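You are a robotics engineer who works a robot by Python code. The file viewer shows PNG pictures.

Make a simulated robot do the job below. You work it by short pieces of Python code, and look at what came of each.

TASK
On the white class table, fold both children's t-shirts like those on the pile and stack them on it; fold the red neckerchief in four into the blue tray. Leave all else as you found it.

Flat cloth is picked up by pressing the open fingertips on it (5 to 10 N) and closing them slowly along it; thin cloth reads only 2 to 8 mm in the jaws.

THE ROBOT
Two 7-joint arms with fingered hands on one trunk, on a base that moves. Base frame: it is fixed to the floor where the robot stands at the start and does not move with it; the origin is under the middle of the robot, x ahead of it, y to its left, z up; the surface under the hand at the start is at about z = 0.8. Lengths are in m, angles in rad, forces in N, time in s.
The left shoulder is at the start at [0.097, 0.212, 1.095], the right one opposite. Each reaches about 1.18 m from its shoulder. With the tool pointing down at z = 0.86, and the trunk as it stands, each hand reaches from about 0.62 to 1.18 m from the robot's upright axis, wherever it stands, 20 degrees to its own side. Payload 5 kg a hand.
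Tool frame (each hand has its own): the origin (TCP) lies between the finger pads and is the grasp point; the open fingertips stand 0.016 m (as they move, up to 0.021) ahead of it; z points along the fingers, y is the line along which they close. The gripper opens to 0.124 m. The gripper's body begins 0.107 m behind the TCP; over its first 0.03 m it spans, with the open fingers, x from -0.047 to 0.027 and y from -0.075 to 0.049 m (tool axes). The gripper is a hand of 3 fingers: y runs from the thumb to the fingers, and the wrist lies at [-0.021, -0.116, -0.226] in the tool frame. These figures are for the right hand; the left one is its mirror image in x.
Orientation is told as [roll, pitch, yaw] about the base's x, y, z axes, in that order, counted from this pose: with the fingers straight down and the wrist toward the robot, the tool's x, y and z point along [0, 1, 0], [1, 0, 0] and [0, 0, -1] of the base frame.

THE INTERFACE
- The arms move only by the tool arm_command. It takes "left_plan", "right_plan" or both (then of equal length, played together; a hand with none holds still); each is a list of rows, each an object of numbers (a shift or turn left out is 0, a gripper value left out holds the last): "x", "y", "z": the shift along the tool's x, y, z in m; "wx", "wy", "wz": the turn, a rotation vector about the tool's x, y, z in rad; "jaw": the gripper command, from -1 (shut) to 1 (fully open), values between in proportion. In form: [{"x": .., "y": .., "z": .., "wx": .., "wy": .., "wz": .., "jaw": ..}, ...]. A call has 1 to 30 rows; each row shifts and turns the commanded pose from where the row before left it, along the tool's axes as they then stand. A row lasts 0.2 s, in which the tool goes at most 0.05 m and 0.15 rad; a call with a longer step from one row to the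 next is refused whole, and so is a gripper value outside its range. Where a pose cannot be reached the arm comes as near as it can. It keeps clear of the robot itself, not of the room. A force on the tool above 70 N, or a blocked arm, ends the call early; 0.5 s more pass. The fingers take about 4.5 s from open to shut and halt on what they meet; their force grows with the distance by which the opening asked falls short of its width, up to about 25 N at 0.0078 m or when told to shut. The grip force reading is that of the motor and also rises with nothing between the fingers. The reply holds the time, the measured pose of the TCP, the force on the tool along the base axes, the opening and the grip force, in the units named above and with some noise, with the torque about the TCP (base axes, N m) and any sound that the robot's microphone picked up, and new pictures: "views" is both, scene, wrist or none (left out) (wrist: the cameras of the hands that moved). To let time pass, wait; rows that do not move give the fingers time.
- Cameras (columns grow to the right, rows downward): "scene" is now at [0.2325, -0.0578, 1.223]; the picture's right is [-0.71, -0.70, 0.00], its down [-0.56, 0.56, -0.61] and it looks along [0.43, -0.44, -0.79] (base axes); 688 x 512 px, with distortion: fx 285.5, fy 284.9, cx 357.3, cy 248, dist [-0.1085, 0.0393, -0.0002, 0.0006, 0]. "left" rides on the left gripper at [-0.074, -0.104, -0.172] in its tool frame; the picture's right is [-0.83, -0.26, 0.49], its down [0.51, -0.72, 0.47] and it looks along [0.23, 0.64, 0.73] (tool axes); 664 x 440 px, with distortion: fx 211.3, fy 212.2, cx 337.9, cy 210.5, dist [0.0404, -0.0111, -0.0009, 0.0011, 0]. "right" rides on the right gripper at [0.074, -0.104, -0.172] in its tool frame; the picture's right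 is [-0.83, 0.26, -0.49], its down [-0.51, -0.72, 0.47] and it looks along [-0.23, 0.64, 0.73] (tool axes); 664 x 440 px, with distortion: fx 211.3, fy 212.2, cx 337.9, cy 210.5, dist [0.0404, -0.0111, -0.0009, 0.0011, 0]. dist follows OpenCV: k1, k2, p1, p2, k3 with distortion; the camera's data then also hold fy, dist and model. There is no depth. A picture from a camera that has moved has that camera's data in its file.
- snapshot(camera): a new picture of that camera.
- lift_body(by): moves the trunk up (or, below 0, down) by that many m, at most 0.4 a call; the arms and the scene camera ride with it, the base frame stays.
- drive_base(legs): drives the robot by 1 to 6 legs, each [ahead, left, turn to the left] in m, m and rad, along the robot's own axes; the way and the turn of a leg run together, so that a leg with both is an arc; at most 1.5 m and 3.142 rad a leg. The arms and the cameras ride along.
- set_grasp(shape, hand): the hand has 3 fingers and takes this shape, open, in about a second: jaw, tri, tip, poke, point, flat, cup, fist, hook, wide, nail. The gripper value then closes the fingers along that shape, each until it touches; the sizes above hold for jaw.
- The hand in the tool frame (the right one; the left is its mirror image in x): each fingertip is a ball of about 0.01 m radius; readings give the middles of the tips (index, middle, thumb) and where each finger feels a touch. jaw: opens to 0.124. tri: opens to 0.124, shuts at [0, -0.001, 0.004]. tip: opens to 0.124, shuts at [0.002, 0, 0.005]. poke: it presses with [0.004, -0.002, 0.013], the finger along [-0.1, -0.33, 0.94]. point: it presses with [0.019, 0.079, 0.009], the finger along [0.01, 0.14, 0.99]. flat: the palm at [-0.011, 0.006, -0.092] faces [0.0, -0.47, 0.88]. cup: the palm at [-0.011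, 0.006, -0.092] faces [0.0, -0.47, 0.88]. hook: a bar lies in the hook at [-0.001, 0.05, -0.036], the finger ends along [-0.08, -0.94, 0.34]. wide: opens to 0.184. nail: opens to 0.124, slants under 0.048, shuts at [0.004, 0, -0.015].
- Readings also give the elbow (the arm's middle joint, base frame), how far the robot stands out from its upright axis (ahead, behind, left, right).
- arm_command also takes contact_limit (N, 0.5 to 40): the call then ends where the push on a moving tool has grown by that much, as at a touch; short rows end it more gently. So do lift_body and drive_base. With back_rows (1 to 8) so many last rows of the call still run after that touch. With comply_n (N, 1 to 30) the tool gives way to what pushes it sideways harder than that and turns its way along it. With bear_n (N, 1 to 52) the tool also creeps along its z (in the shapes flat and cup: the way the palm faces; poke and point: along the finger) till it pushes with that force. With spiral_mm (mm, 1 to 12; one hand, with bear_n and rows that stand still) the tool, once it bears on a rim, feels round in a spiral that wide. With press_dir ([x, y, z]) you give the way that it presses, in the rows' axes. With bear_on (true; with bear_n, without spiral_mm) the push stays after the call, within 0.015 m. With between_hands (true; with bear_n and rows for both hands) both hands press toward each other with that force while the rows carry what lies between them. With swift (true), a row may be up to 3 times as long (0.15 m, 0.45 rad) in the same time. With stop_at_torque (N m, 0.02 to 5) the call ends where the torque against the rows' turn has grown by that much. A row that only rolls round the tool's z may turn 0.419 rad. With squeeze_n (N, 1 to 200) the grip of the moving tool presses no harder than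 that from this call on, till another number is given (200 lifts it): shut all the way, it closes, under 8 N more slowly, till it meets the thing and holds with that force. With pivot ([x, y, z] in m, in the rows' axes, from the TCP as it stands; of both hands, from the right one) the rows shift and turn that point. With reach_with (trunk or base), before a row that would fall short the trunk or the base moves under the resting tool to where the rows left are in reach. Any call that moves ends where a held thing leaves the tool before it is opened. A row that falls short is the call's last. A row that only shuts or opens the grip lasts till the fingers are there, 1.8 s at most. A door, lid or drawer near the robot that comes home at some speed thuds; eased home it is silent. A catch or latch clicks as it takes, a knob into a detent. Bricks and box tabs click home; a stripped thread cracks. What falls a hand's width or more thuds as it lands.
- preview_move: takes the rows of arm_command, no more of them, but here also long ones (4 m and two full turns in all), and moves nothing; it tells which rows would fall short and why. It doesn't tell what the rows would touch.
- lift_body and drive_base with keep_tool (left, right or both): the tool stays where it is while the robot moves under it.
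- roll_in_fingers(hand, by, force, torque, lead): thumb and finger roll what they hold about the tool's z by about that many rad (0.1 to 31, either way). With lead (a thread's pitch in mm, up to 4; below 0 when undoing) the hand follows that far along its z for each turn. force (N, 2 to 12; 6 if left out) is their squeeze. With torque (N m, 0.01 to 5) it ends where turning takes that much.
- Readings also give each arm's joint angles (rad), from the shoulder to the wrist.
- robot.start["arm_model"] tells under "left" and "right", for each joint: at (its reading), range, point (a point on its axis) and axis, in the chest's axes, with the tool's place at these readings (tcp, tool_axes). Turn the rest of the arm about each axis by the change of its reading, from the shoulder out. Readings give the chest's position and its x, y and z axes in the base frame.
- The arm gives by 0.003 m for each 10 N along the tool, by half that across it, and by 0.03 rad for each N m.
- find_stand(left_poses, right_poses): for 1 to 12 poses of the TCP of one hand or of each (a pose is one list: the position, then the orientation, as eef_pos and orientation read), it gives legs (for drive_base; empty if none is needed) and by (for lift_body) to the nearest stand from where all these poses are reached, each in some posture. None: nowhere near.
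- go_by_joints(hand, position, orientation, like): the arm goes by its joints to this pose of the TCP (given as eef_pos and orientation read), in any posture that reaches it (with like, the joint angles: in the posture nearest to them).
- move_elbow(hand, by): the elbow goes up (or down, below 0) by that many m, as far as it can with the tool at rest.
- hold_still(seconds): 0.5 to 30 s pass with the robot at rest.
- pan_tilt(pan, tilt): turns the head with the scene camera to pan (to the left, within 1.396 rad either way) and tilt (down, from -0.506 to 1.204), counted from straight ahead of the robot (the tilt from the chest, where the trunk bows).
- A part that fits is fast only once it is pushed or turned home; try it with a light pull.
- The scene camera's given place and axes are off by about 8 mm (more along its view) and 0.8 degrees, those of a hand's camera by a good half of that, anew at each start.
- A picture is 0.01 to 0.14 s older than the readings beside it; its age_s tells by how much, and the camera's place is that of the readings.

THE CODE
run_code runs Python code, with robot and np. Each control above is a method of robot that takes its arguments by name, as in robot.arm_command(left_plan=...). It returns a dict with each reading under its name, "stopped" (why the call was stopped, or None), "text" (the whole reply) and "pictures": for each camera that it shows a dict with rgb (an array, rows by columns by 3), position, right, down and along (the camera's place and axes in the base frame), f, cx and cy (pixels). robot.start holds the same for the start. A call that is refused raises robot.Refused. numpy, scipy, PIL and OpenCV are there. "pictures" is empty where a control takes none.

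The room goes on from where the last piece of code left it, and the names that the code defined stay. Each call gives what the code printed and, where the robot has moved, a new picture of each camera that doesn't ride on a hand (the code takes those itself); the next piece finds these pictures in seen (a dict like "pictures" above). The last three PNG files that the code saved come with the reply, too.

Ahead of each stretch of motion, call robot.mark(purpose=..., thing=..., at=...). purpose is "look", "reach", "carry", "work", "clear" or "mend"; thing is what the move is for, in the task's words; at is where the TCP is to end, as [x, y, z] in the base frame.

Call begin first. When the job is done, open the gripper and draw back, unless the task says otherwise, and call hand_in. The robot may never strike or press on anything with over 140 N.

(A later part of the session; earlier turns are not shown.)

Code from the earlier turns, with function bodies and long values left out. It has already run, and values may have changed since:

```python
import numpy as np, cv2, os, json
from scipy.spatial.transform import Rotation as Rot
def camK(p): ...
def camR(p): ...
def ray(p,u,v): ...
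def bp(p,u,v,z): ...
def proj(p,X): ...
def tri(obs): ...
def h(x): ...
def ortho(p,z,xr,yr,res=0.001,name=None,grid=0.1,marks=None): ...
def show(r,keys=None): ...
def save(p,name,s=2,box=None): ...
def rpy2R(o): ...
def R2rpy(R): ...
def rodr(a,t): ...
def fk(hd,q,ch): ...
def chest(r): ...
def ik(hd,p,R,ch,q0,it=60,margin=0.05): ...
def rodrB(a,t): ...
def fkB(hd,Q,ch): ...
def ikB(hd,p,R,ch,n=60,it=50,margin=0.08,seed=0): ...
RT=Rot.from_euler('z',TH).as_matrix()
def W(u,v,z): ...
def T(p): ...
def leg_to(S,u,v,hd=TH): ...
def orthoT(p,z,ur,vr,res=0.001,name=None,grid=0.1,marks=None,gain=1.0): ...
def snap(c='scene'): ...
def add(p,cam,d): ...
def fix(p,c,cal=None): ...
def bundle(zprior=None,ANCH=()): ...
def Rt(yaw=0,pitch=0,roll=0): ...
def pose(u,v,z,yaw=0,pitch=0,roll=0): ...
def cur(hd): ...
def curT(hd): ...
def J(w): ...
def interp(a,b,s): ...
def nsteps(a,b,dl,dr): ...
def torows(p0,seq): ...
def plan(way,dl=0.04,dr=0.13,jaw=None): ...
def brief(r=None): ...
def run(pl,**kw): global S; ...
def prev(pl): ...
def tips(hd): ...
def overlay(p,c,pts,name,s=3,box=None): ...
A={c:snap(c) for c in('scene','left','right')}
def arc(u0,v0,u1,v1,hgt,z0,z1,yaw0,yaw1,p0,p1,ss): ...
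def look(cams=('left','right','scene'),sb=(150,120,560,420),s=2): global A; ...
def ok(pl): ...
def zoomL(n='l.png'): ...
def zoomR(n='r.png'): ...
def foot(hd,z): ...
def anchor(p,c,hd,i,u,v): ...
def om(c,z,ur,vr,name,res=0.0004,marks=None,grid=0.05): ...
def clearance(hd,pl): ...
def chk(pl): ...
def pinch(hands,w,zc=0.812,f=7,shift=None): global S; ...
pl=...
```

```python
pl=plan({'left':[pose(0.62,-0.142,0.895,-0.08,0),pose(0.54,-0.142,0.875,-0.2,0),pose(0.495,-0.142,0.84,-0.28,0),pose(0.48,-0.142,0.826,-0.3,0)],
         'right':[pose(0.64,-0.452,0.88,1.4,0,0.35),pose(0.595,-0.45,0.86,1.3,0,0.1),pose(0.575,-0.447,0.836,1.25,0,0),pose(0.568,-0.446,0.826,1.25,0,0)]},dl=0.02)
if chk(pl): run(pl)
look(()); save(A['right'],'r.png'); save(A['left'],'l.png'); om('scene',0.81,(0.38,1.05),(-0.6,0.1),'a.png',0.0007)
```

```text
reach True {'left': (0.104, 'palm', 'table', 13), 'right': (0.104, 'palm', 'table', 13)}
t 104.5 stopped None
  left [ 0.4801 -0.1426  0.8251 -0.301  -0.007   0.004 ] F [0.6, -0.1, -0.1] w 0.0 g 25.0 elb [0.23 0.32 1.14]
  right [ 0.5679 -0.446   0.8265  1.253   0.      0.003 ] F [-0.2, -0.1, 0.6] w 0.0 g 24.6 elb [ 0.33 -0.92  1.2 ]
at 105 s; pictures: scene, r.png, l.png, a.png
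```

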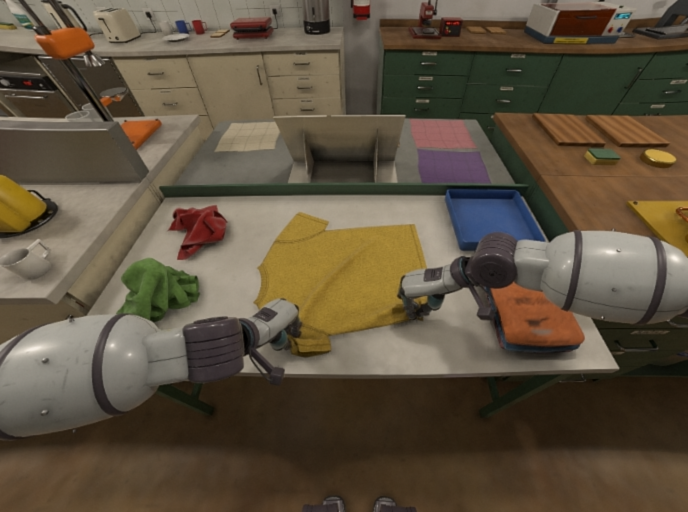

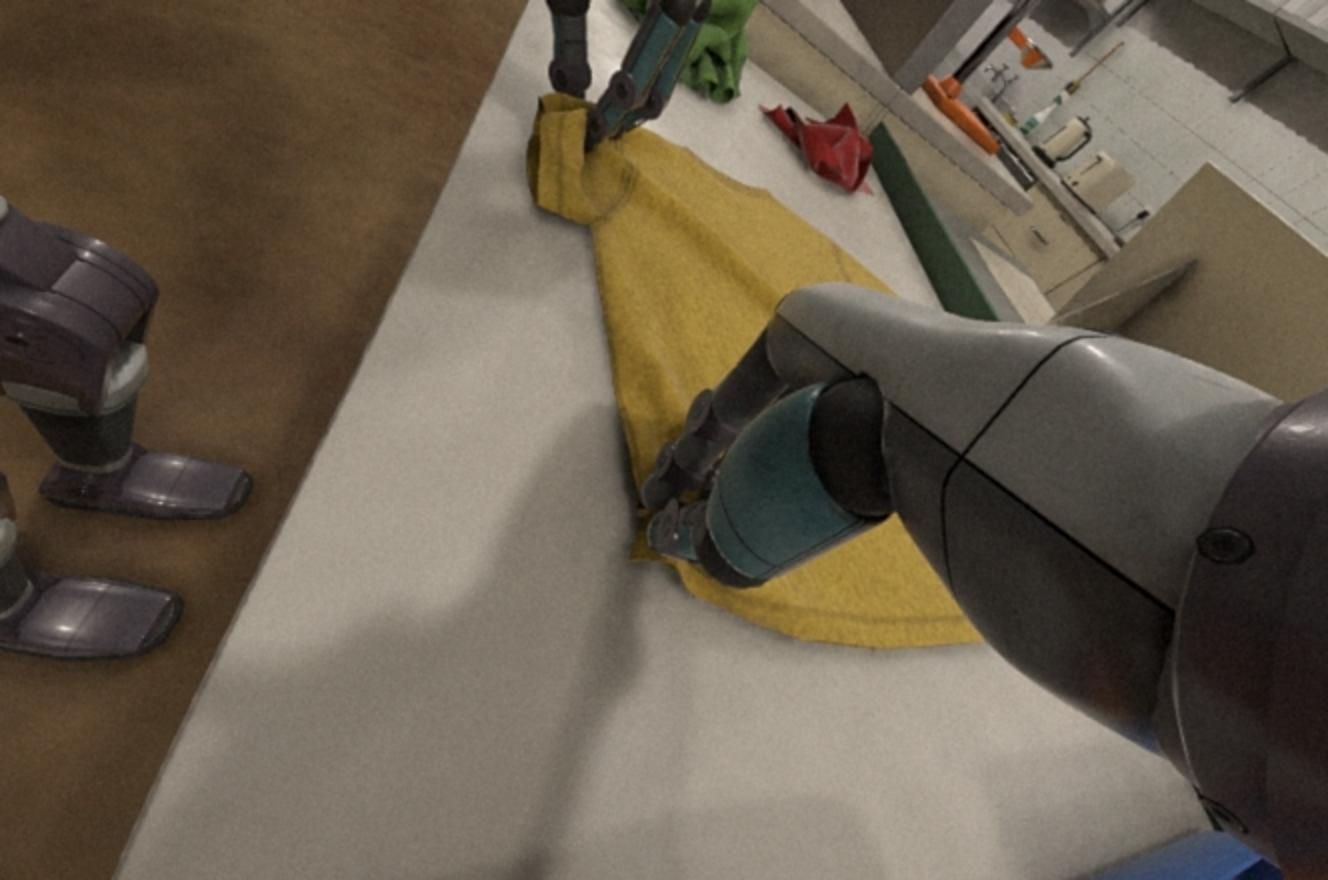

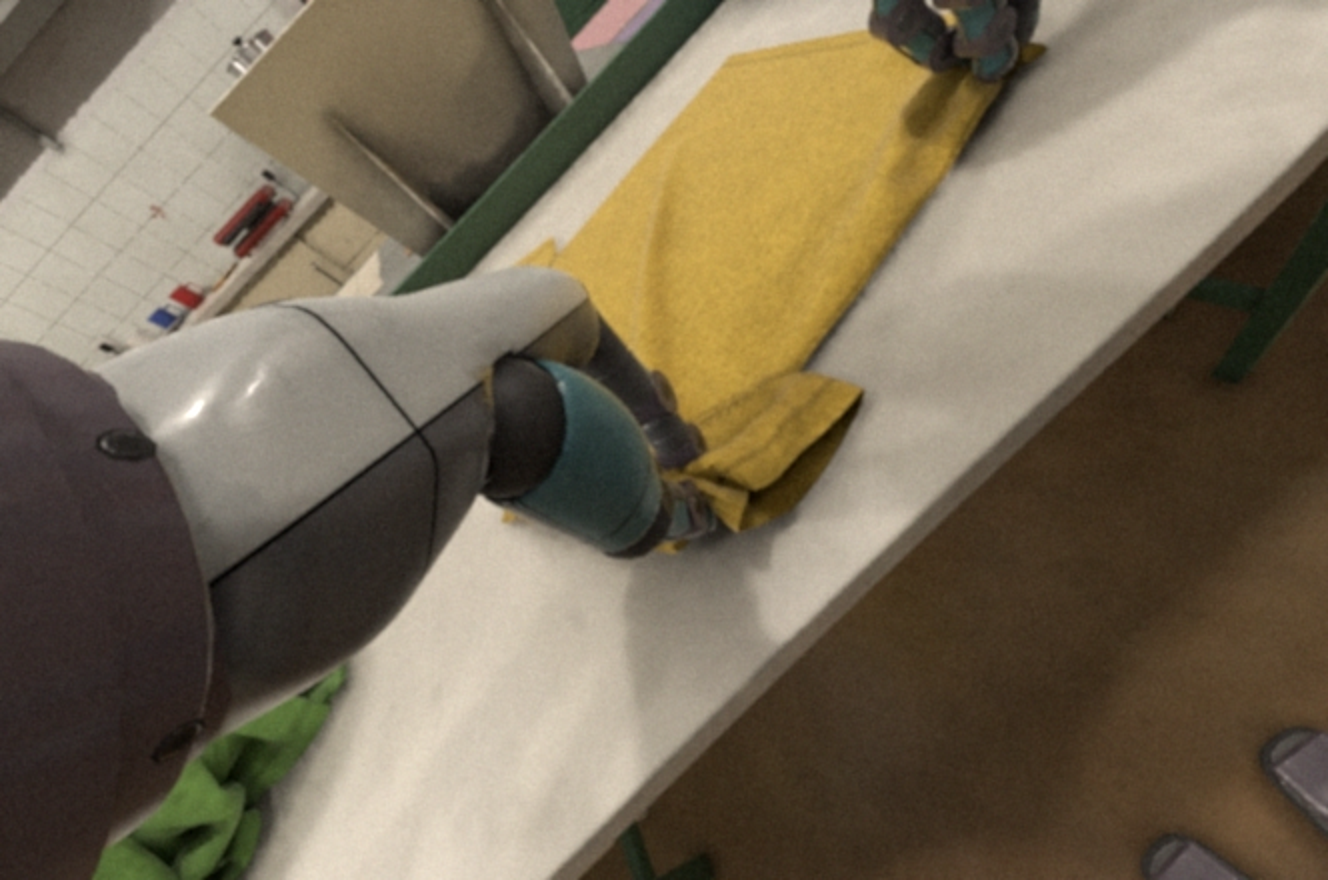

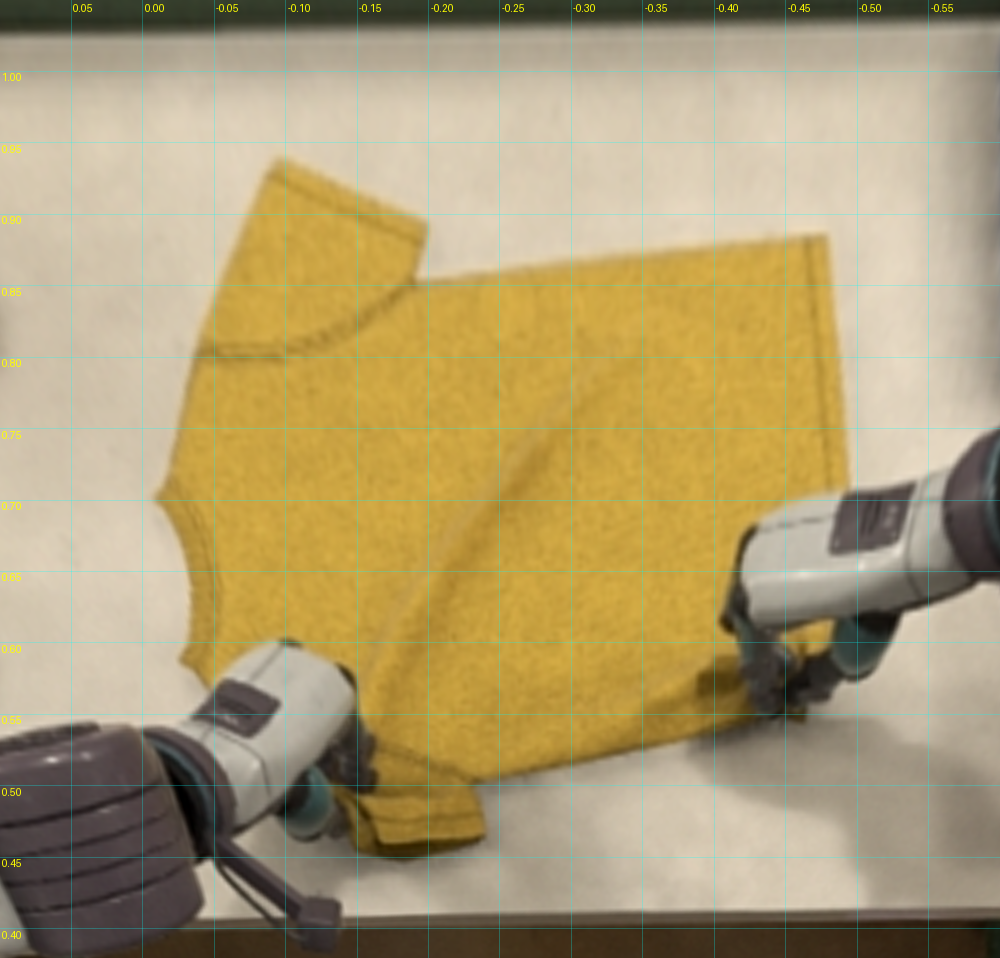

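```python
run(plan({'left':[pose(0.482,-0.142,0.821,-0.3,0.015)],'right':[pose(0.568,-0.446,0.821,1.25,0.015,0)]},dl=0.004),contact_limit=3)
robot.mark(purpose='clear',thing='yellow t-shirt',at=list(W(0.6,-0.1,0.92)))
S=robot.arm_command(left_plan=[{'jaw':J(0.045),'y':-0.0028}]*8,right_plan=[{'jaw':J(0.036),'y':-0.002}]*8); brief()
run(plan({'left':[pose(0.462,-0.135,0.86,-0.3,0),pose(0.62,-0.06,0.93,-0.3,0)],'right':[pose(0.565,-0.46,0.86,1.25,0,0),pose(0.70,-0.50,0.93,1.25,0,0)]},dl=[0.015,0.035]))
look(()); save(A['left'],'l.png'); om('scene',0.805,(0.33,1.05),(-0.6,0.1),'a.png',0.0007)
```

```text
t 105.5 stopped None
  left [ 0.4826 -0.1428  0.8214 -0.299   0.018  -0.003 ] F [0.7, -0.2, -0.1] w 0.0 g 24.9 elb [0.24 0.32 1.14]
  right [ 0.5681 -0.446   0.8215  1.242   0.013  -0.    ] F [0.4, 0.0, 0.9] w 0.0 g 25.5 elb [ 0.34 -0.92  1.2 ]
t 107.5 stopped None
  left [ 0.4605 -0.1355  0.8217 -0.299   0.016  -0.003 ] F [0.4, 0.0, -0.1] w 0.0429 g 0.1 elb [0.22 0.33 1.14]
  right [ 0.5627 -0.4616  0.8214  1.244   0.012  -0.002 ] F [0.2, 0.1, 0.0] w 0.0353 g 0.0 elb [ 0.32 -0.93  1.2 ]
t 109.8 stopped None
  left [ 0.6202 -0.0601  0.9305 -0.301   0.002   0.    ] F [0.3, -0.2, -0.5] w 0.0429 g 0.0 elb [0.25 0.34 1.21]
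  right [ 0.7003 -0.4992  0.9307  1.253   0.002   0.002 ] F [-0.1, -0.6, 0.3] w 0.0353 g 0.1 elb [ 0.37 -0.91  1.24]
at 110 s; pictures: scene, l.png, a.png
```

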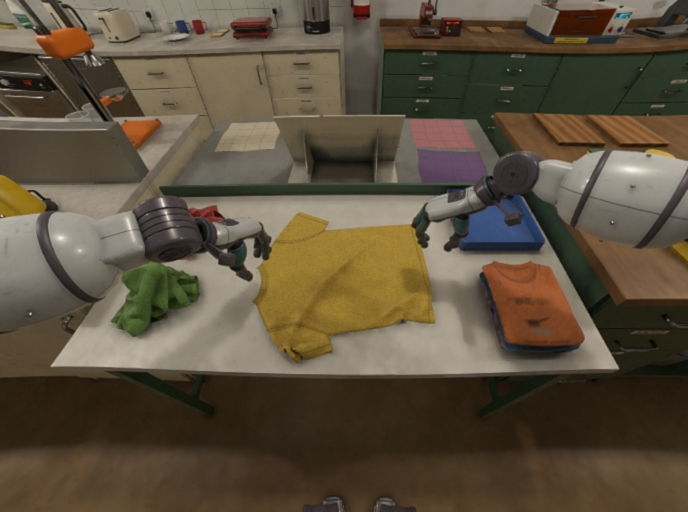

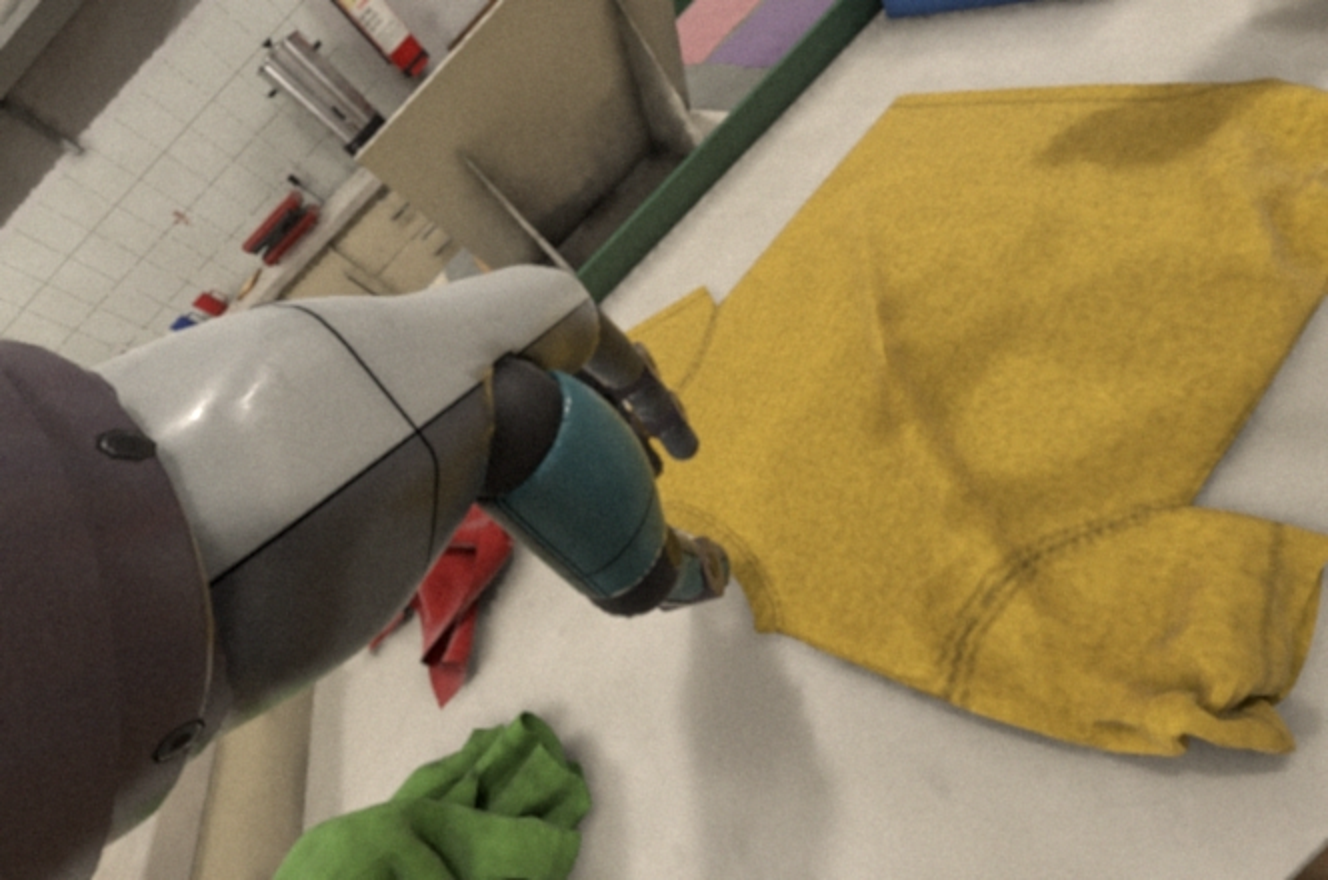

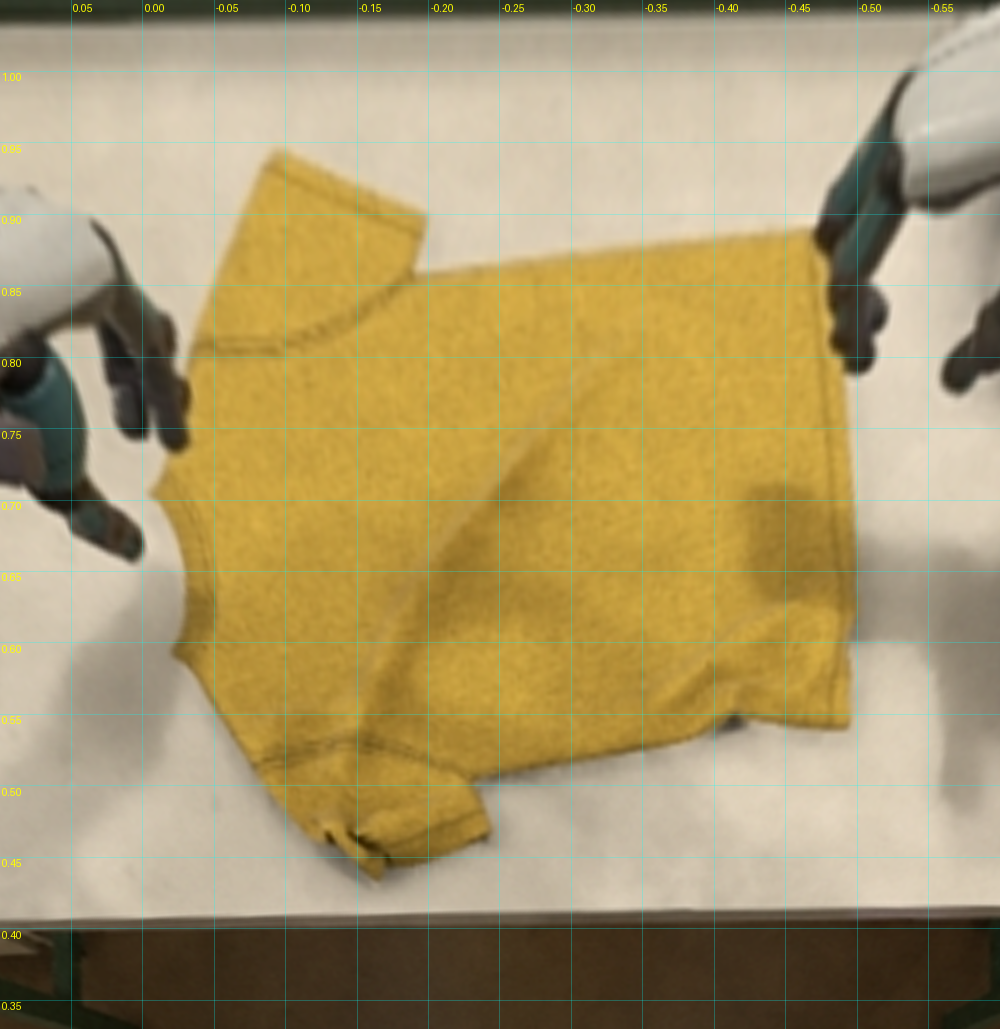

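```python
def dirv(a): return np.array([np.cos(a),np.sin(a)])
def turnposes(g,yaw,end,axis_yaw,phi,hgt,dyaw=0,n=12,z0=0.82,z1=0.834,pitch=0.0,phi0=0.0,roll=0.0):
    ax=RT@np.array([*dirv(axis_yaw),0]); out=[]; g=np.array(g); end=np.array(end)
    for s in np.linspace(0,1,n+1)[1:]:
        c=(1-np.cos(np.pi*s))/2; xy=g+(end-g)*c
        out.append((W(*xy,z0+(z1-z0)*c+hgt*np.sin(np.pi*s)),Rot.from_rotvec(ax*(phi0+(phi-phi0)*s)).as_matrix()@Rt(yaw+dyaw*s,pitch,roll)))
    return out
AY=-1.445; a_=dirv(AY); b_=dirv(AY+np.pi/2); C0=np.array([0.65,-0.014])
def mir(g,off,slack):
    o=(np.array(g)-C0)@b_; return np.array(g)+b_*(2*(off-o)+np.sign(off)*slack)
gL=np.array([0.9194,-0.123]); gR=np.array([0.873,-0.438])
for yl,dy in((-1.96,0.6),(1.18,0.6),(-1.7,0.4)):
    print(yl); chk(plan({'left':[pose(*gL,0.86,yl),pose(*gL,0.818,yl)]},dl=0.05,dr=0.15))
chk(plan({'right':[pose(*gR,0.86,1.696),pose(*gR,0.818,1.696)]+turnposes(gR,1.696,mir(gR,0.097,0.015),AY,1.0,0.05)},dl=0.05,dr=0.15))
```

```text
-1.96
left hand would fall short: row 13 (row 13: the arm is stretched; short by 0.042 m and 0.0 rad; the last pose is in reach with the trunk moved by -0.05 m; with reach_with the robot looks for a place from which the rows are in reach)
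left fingertips at the last pose, as now bent (base frame): [[0.757, -0.509, 0.813], [0.774, -0.527, 0.813], [0.81, -0.47, 0.814]]
reach False {'left': (0.077, 'wrist', 'carton', 11)}
1.18
reach True {'left': (0.094, 'palm', 'rail', 10)}
-1.7
reach True {'left': (0.086, 'palm', 'rail', 10)}
reach True {'right': (0.018, 'cam', 'pile', 16)}
at 110 s; pictures: scene
```

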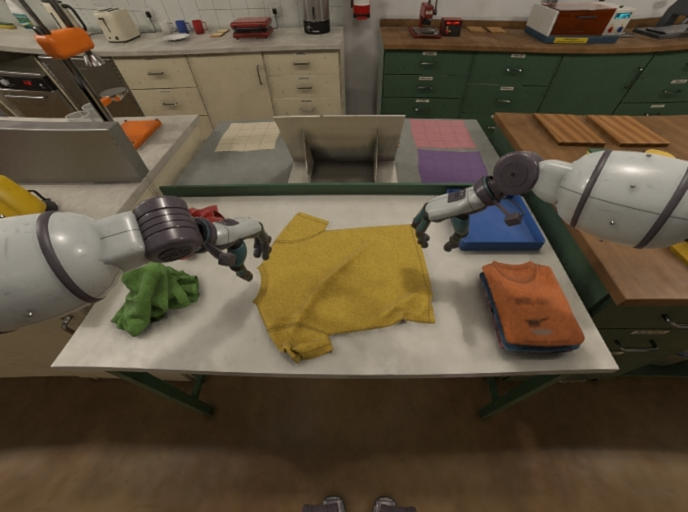

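```python
robot.mark(purpose='reach',thing='yellow t-shirt, far cuff and hem corner',at=list(W(*gL,0.82)))
S=robot.set_grasp(shape='tip',hand='left'); S=robot.set_grasp(shape='tip',hand='right'); brief(); show(S,['fingertips'])
gL=np.array([0.917,-0.123]); yl=-1.9; rl=0.14
pl=plan({'left':[pose(*gL,0.87,yl,0,rl),pose(*gL,0.842,yl,0,rl)],'right':[pose(*gR,0.87,1.696),pose(*gR,0.842,1.696)]},dl=0.025,dr=0.11,jaw={'left':J(0.032),'right':J(0.032)})
if chk(pl): run(pl)
show(S,['fingertips']); look(())
def footview(zl=0.805,zr=0.805):
    overlay(A['left'],'left',foot('left',zl),'l.png',5,(250,150,490,350)); overlay(A['right'],'right',foot('right',zr),'r.png',5,(190,150,430,350))
footview()
```

```text
t 111.6 stopped None
  left [ 0.6203 -0.0599  0.9297 -0.299   0.002   0.002 ] F [0.4, 0.0, -0.5] w 0.1174 g 0.0 elb [0.25 0.34 1.21]
  right [ 0.7006 -0.4991  0.9304  1.253   0.002   0.002 ] F [0.0, -0.3, 0.6] w 0.1216 g 0.0 elb [ 0.37 -0.91  1.24]
left_fingertips [[-0.0019, 0.0699, 0.0039], [0.0128, -0.0038, -0.057], [0.0005, -0.072, 0.0022]]
right_fingertips [[0.0009, 0.0714, 0.0027], [-0.0125, -0.0032, -0.0514], [0.0001, -0.0707, 0.003]]
reach True {'left': (0.113, 'palm', 'rail', 16), 'right': (0.12, 'palm', 'table', 16)}
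t 115.8 stopped None
  left [ 0.9173 -0.1228  0.8436 -1.899  -0.007   0.14  ] F [0.3, -0.1, -0.5] w 0.0296 g 0.1 elb [0.52 0.06 1.16]
  right [ 0.874  -0.4379  0.8423  1.695  -0.002  -0.005 ] F [0.3, 0.2, 0.2] w 0.0319 g 0.0 elb [ 0.51 -0.71  1.18]
left_fingertips [[-0.0018, 0.0256, 0.0048], [0.0128, -0.0038, -0.057], [-0.0005, -0.0263, 0.0041]]
right_fingertips [[0.0004, 0.0261, 0.0047], [-0.014, -0.0042, -0.0571], [-0.0002, -0.0264, 0.0037]]
at 116 s; pictures: scene, l.png, r.png
```

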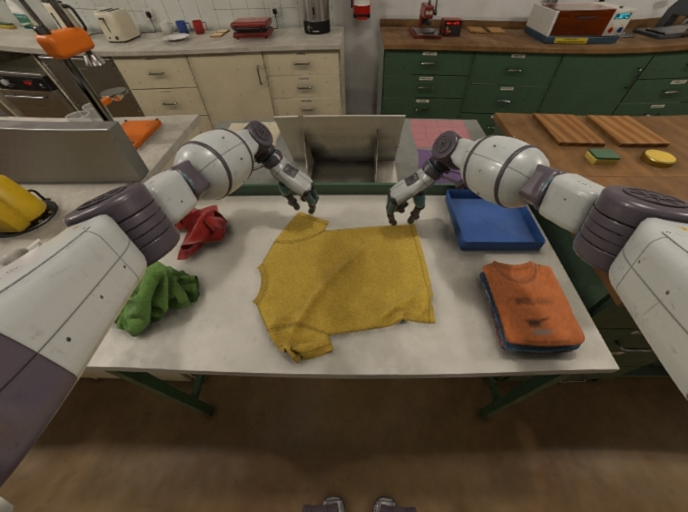

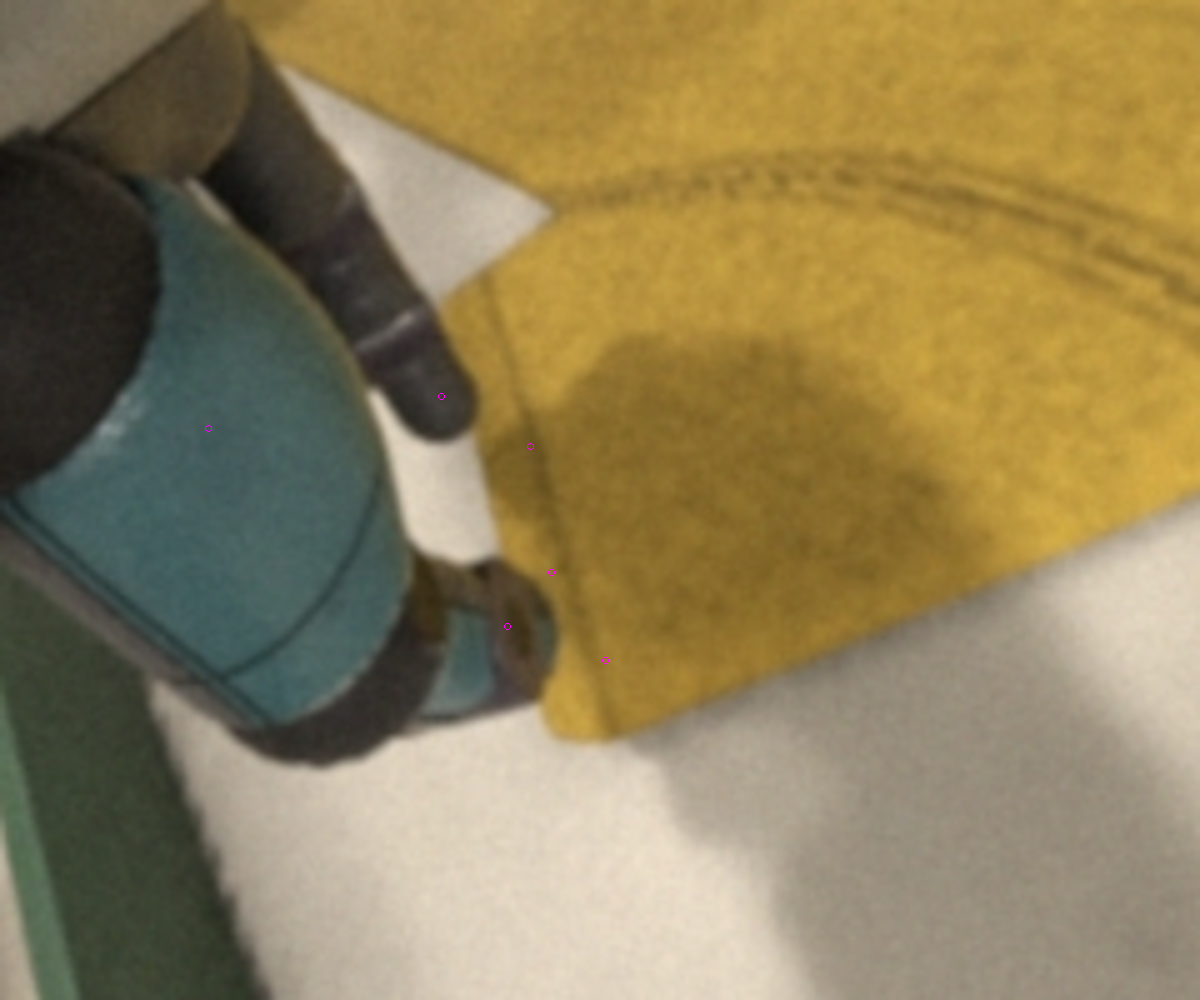

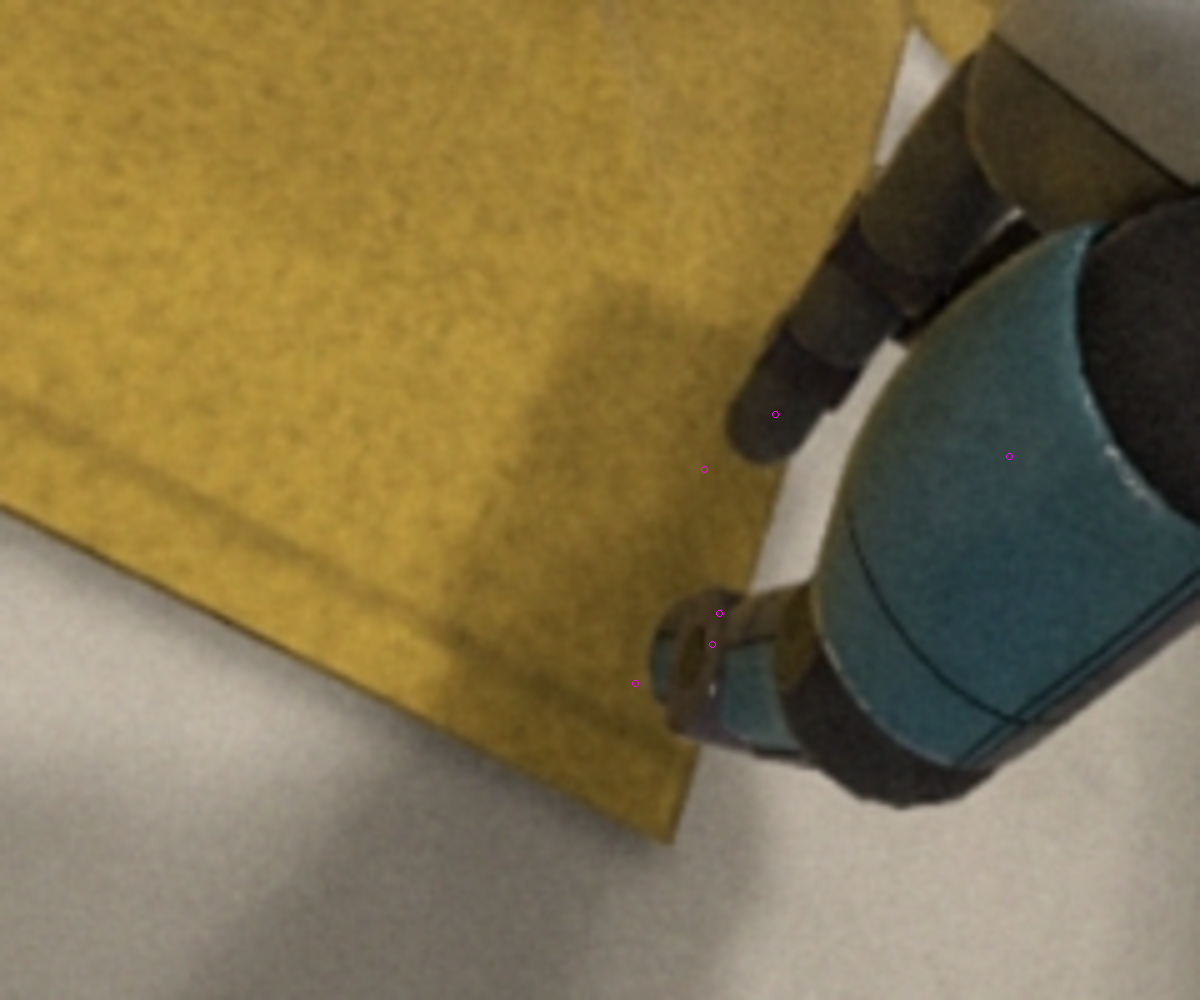

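```python
gL=np.array([0.9195,-0.1195]); gR=np.array([0.879,-0.448])
run(plan({'left':[pose(*gL,0.828,yl,0.01,rl)],'right':[pose(*gR,0.828,1.696,0.01)]},dl=0.01))
pinch(['left','right'],0.032,shift={'left':0.016,'right':0.016})
look(()); zoomL(); zoomR(); show(S,['fingertips'])
```

```text
t 116.6 stopped None
  left [ 0.9193 -0.1185  0.8275 -1.899   0.013   0.143 ] F [0.3, -0.2, -0.2] w 0.0296 g 0.0 elb [0.52 0.05 1.16]
  right [ 0.8783 -0.4477  0.8283  1.695   0.009   0.004 ] F [-0.3, 0.0, 0.3] w 0.0319 g 0.0 elb [ 0.51 -0.7   1.17]
t 118.0 stopped stopped in row 4 (right hand): the force on the tool changed by as much as was asked; the commanded pose now lies on the row's line, as far along as the tool got
  left [ 0.9192 -0.1184  0.8199 -1.899   0.013   0.143 ] F [0.4, -0.3, -0.4] w 0.0296 g 0.1 elb [0.52 0.05 1.15]
  right [ 0.8787 -0.4476  0.8207  1.695   0.009   0.004 ] F [-0.5, -0.2, 0.8] w 0.0319 g 0.0 elb [ 0.51 -0.7   1.16]
t 121.0 stopped None
  left [ 0.915  -0.1347  0.8148 -1.901   0.011   0.145 ] F [0.3, 0.1, 5.1] w 0.0 g 25.0 elb [0.52 0.04 1.15]
  right [ 0.8767 -0.4319  0.8203  1.693   0.011   0.002 ] F [-1.1, 0.0, 6.2] w 0.0 g 24.6 elb [ 0.51 -0.69  1.16]
left_fingertips [[-0.0041, 0.005, 0.0048], [0.0135, -0.0036, -0.0636], [0.0046, -0.0064, 0.0028]]
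right_fingertips [[0.0062, 0.0067, 0.0064], [-0.0127, -0.0043, -0.0599], [-0.0009, -0.0118, 0.0043]]
at 121 s; pictures: scene, l.png, r.png
```

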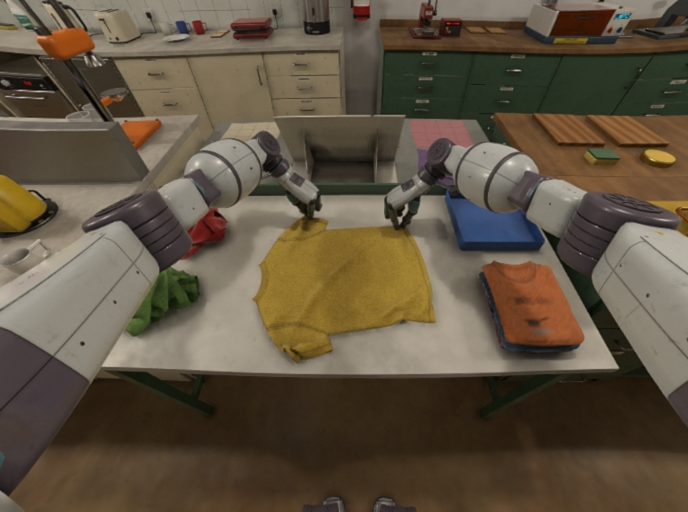

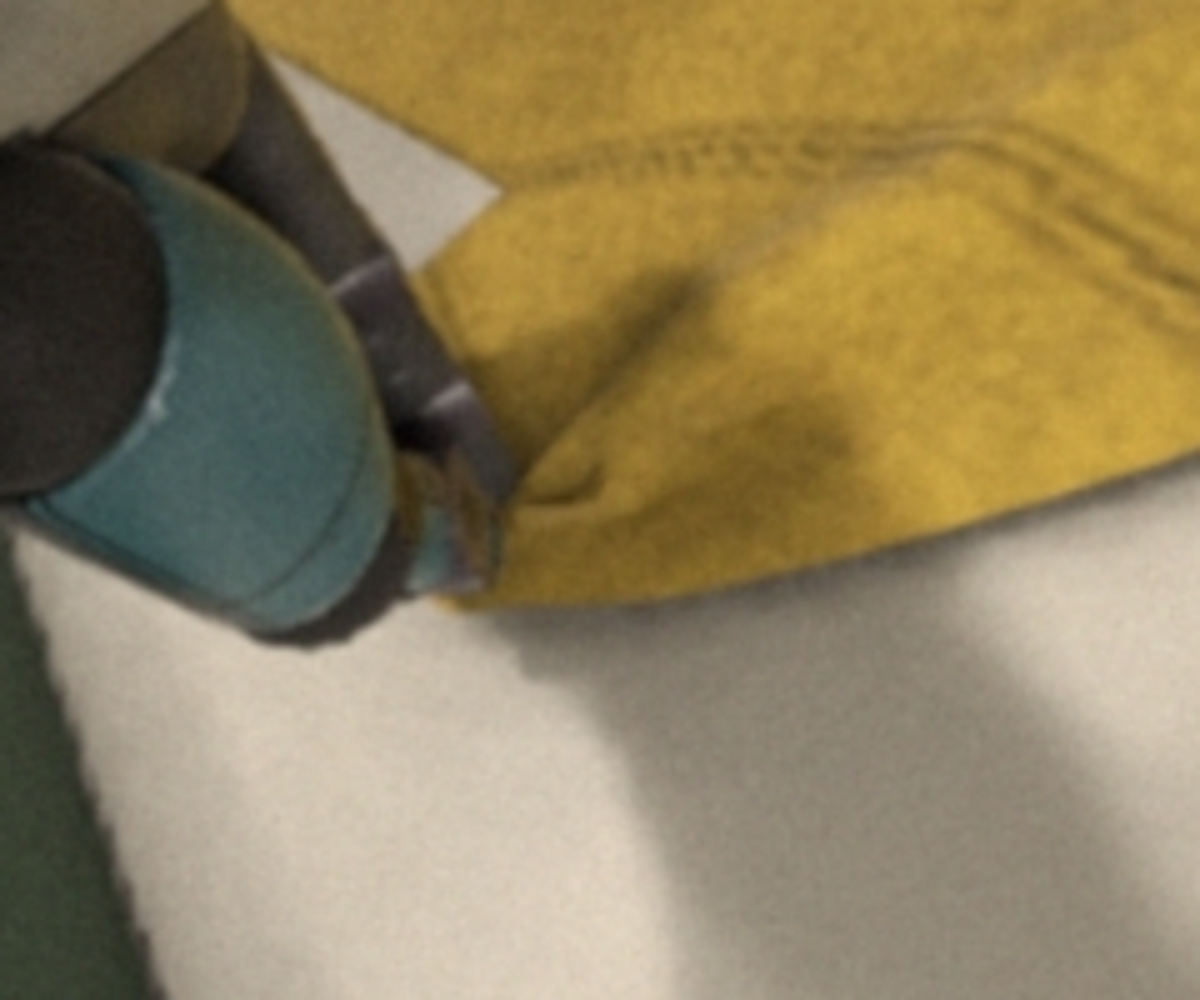

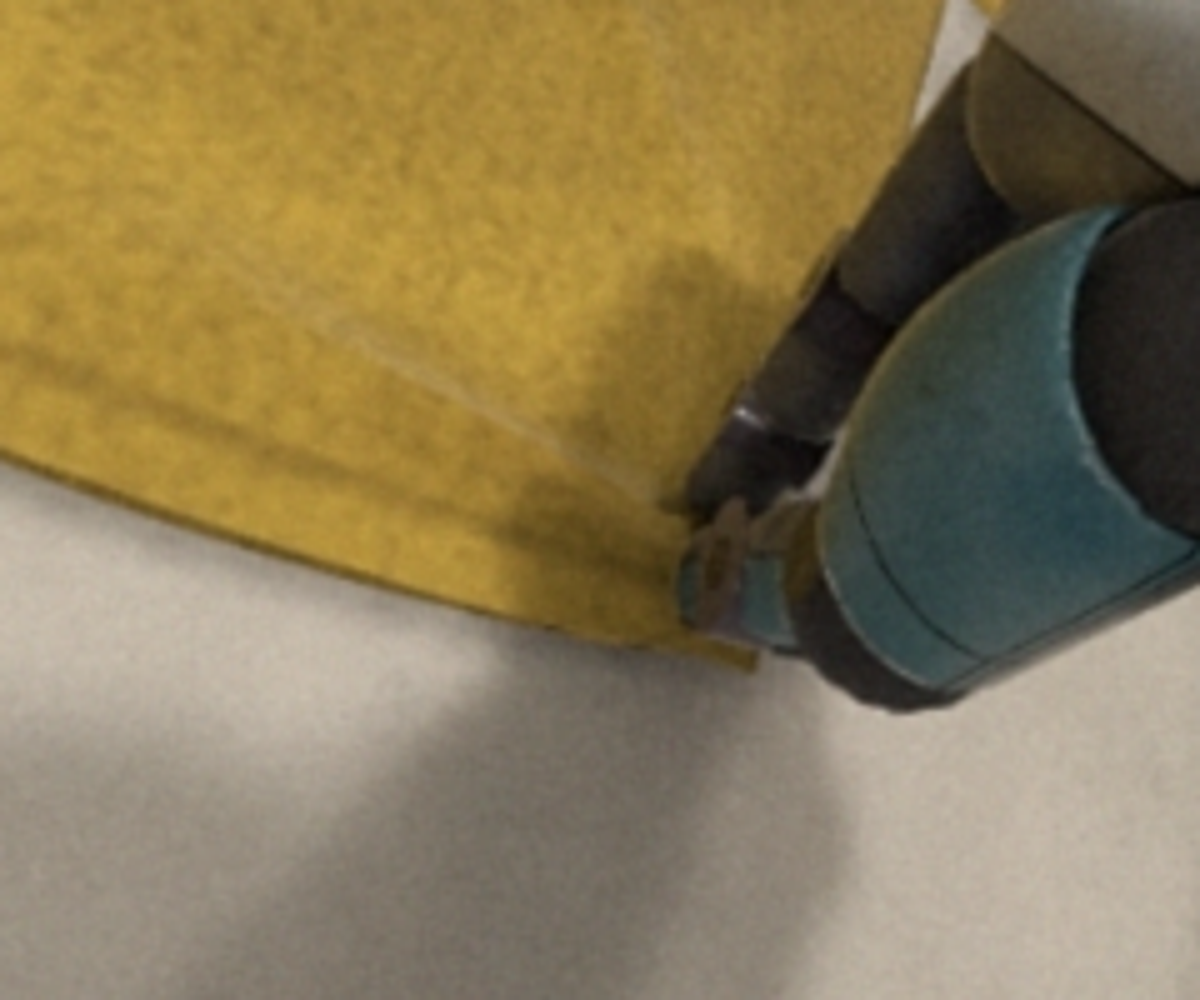

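```python
gL=curT('left')[:2]; gR=curT('right')[:2]
eL=mir(gL,0.097,0.018)-a_*0.008; eR=mir(gR,0.097,0.012)+a_*0.008; print(eL,eR)
aL=turnposes(gL,-1.9,eL,AY,1.1,0.115,dyaw=0.6,n=14,z0=0.818,z1=0.83,roll=0.14)
aR=turnposes(gR,1.696,eR,AY,1.0,0.045,n=14,z0=0.822,z1=0.834)
robot.mark(purpose='work',thing='yellow t-shirt: fold the far side in',at=list(W(*eL,0.83)))
if chk(plan({'left':aL,'right':aR},dr=0.15)): run(plan({'left':aL[:7],'right':aR[:7]},dr=0.15))
look()
```

```text
[ 0.63276546 -0.16234655] [ 0.73985574 -0.45723571]
reach True {'left': (-0.021, 'cam', 'table', 13), 'right': (0.014, 'cam', 'pile', 13)}
at 121 s; pictures: scene, l.png, r.png, a.png
```

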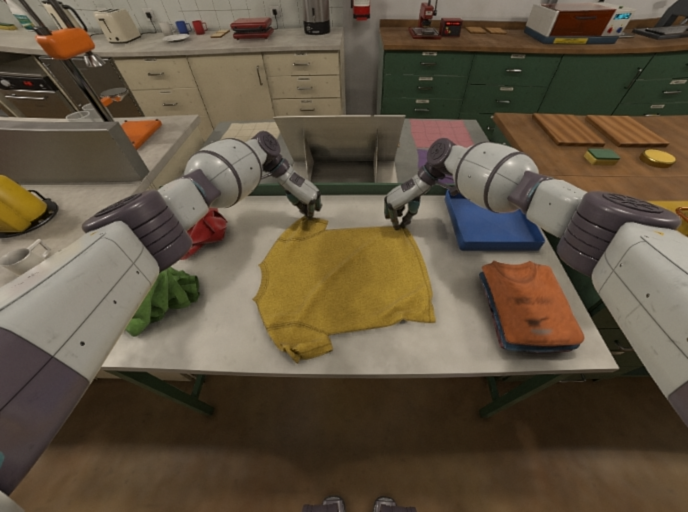

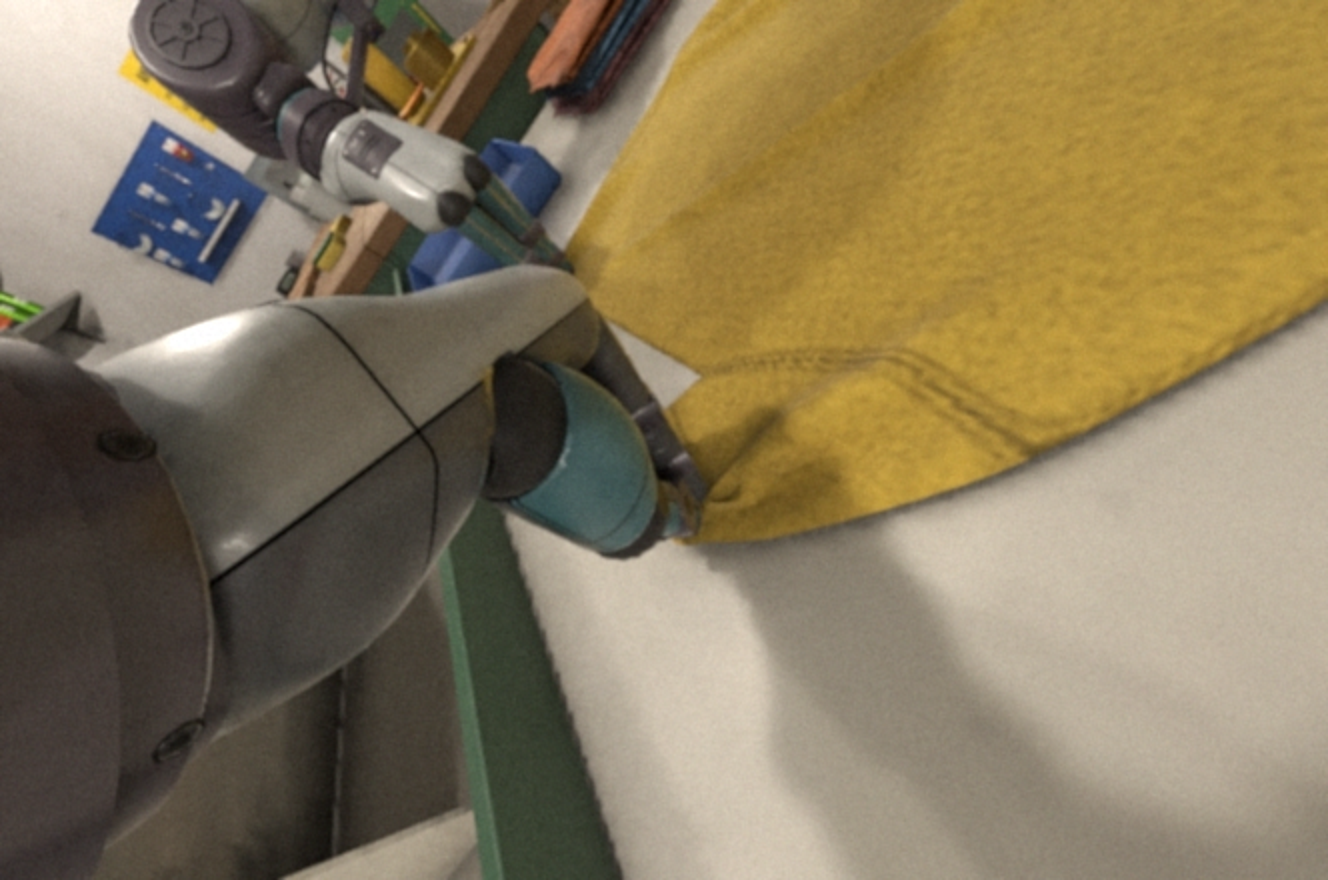

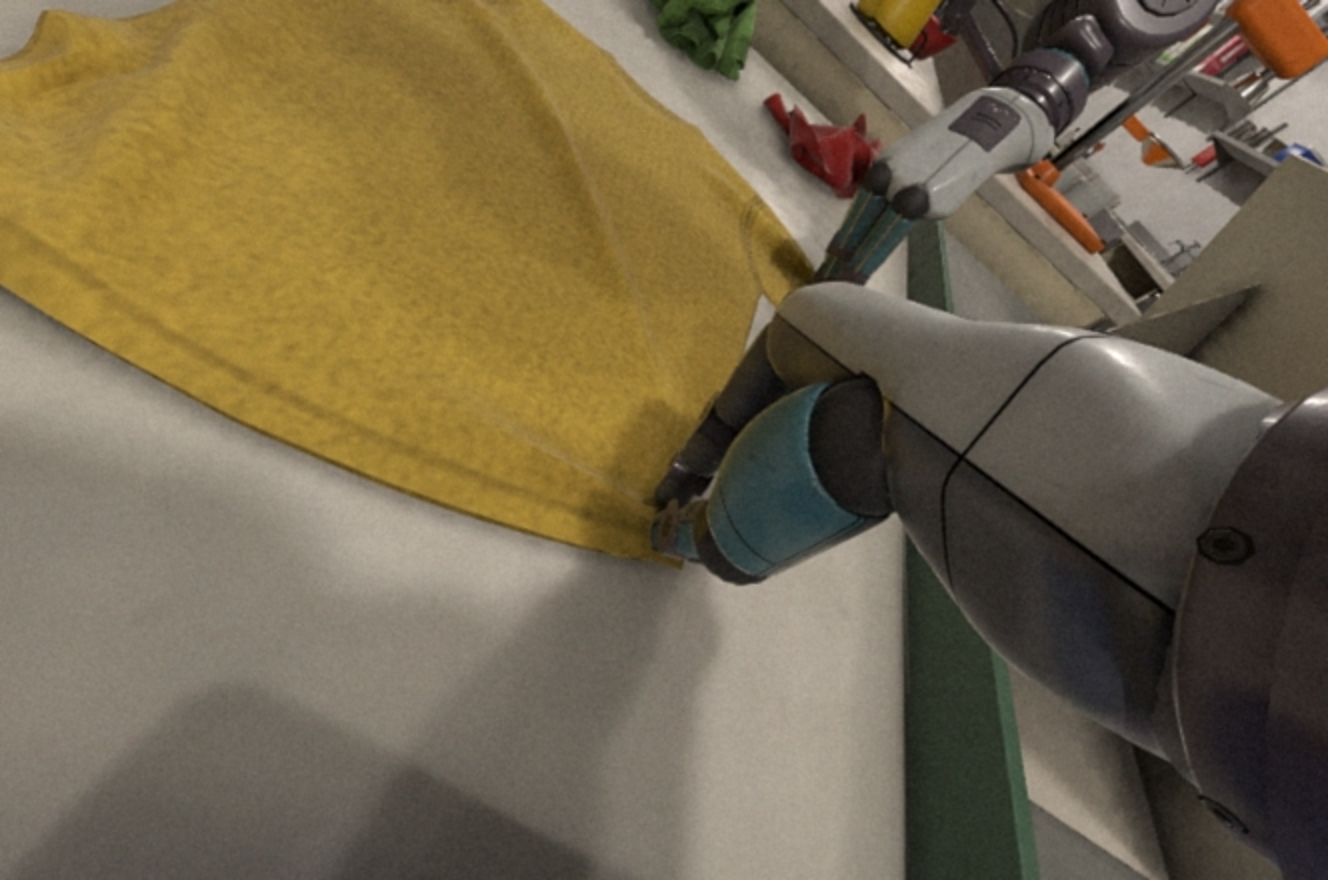

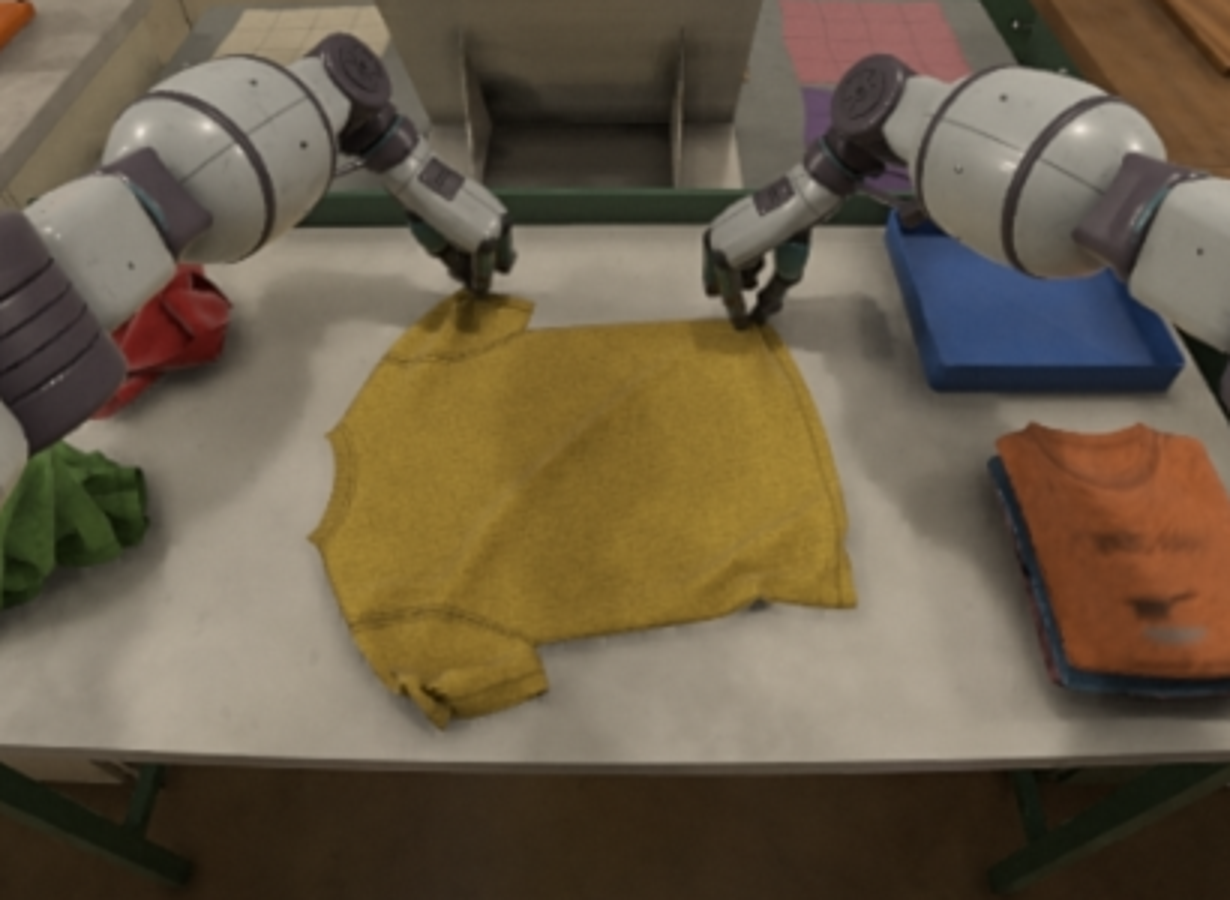

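```python
aL=turnposes(gL,-1.9,eL,AY,0.8,0.115,dyaw=0.6,n=14,z0=0.818,z1=0.83,roll=0.14)
aR=turnposes(gR,1.696,eR,AY,0.95,0.045,n=14,z0=0.822,z1=0.834)
if chk(plan({'left':aL,'right':aR},dr=0.15)): run(plan({'left':aL[:7],'right':aR[:7]},dr=0.15))
look()
```

```text
reach True {'left': (0.038, 'cam', 'table', 13), 'right': (0.016, 'cam', 'pile', 13)}
t 123.3 stopped None
  left [ 0.7748 -0.1495  0.9346 -1.585   0.065   0.536 ] F [0.3, -0.2, -0.9] w 0.0 g 2.8 elb [0.37 0.27 1.18]
  right [ 0.8084 -0.4452  0.8688  1.696   0.004  -0.473 ] F [0.5, 0.2, -0.6] w 0.0 g 25.3 elb [ 0.41 -0.85  1.18]
at 124 s; pictures: scene, l.png, r.png, a.png
```

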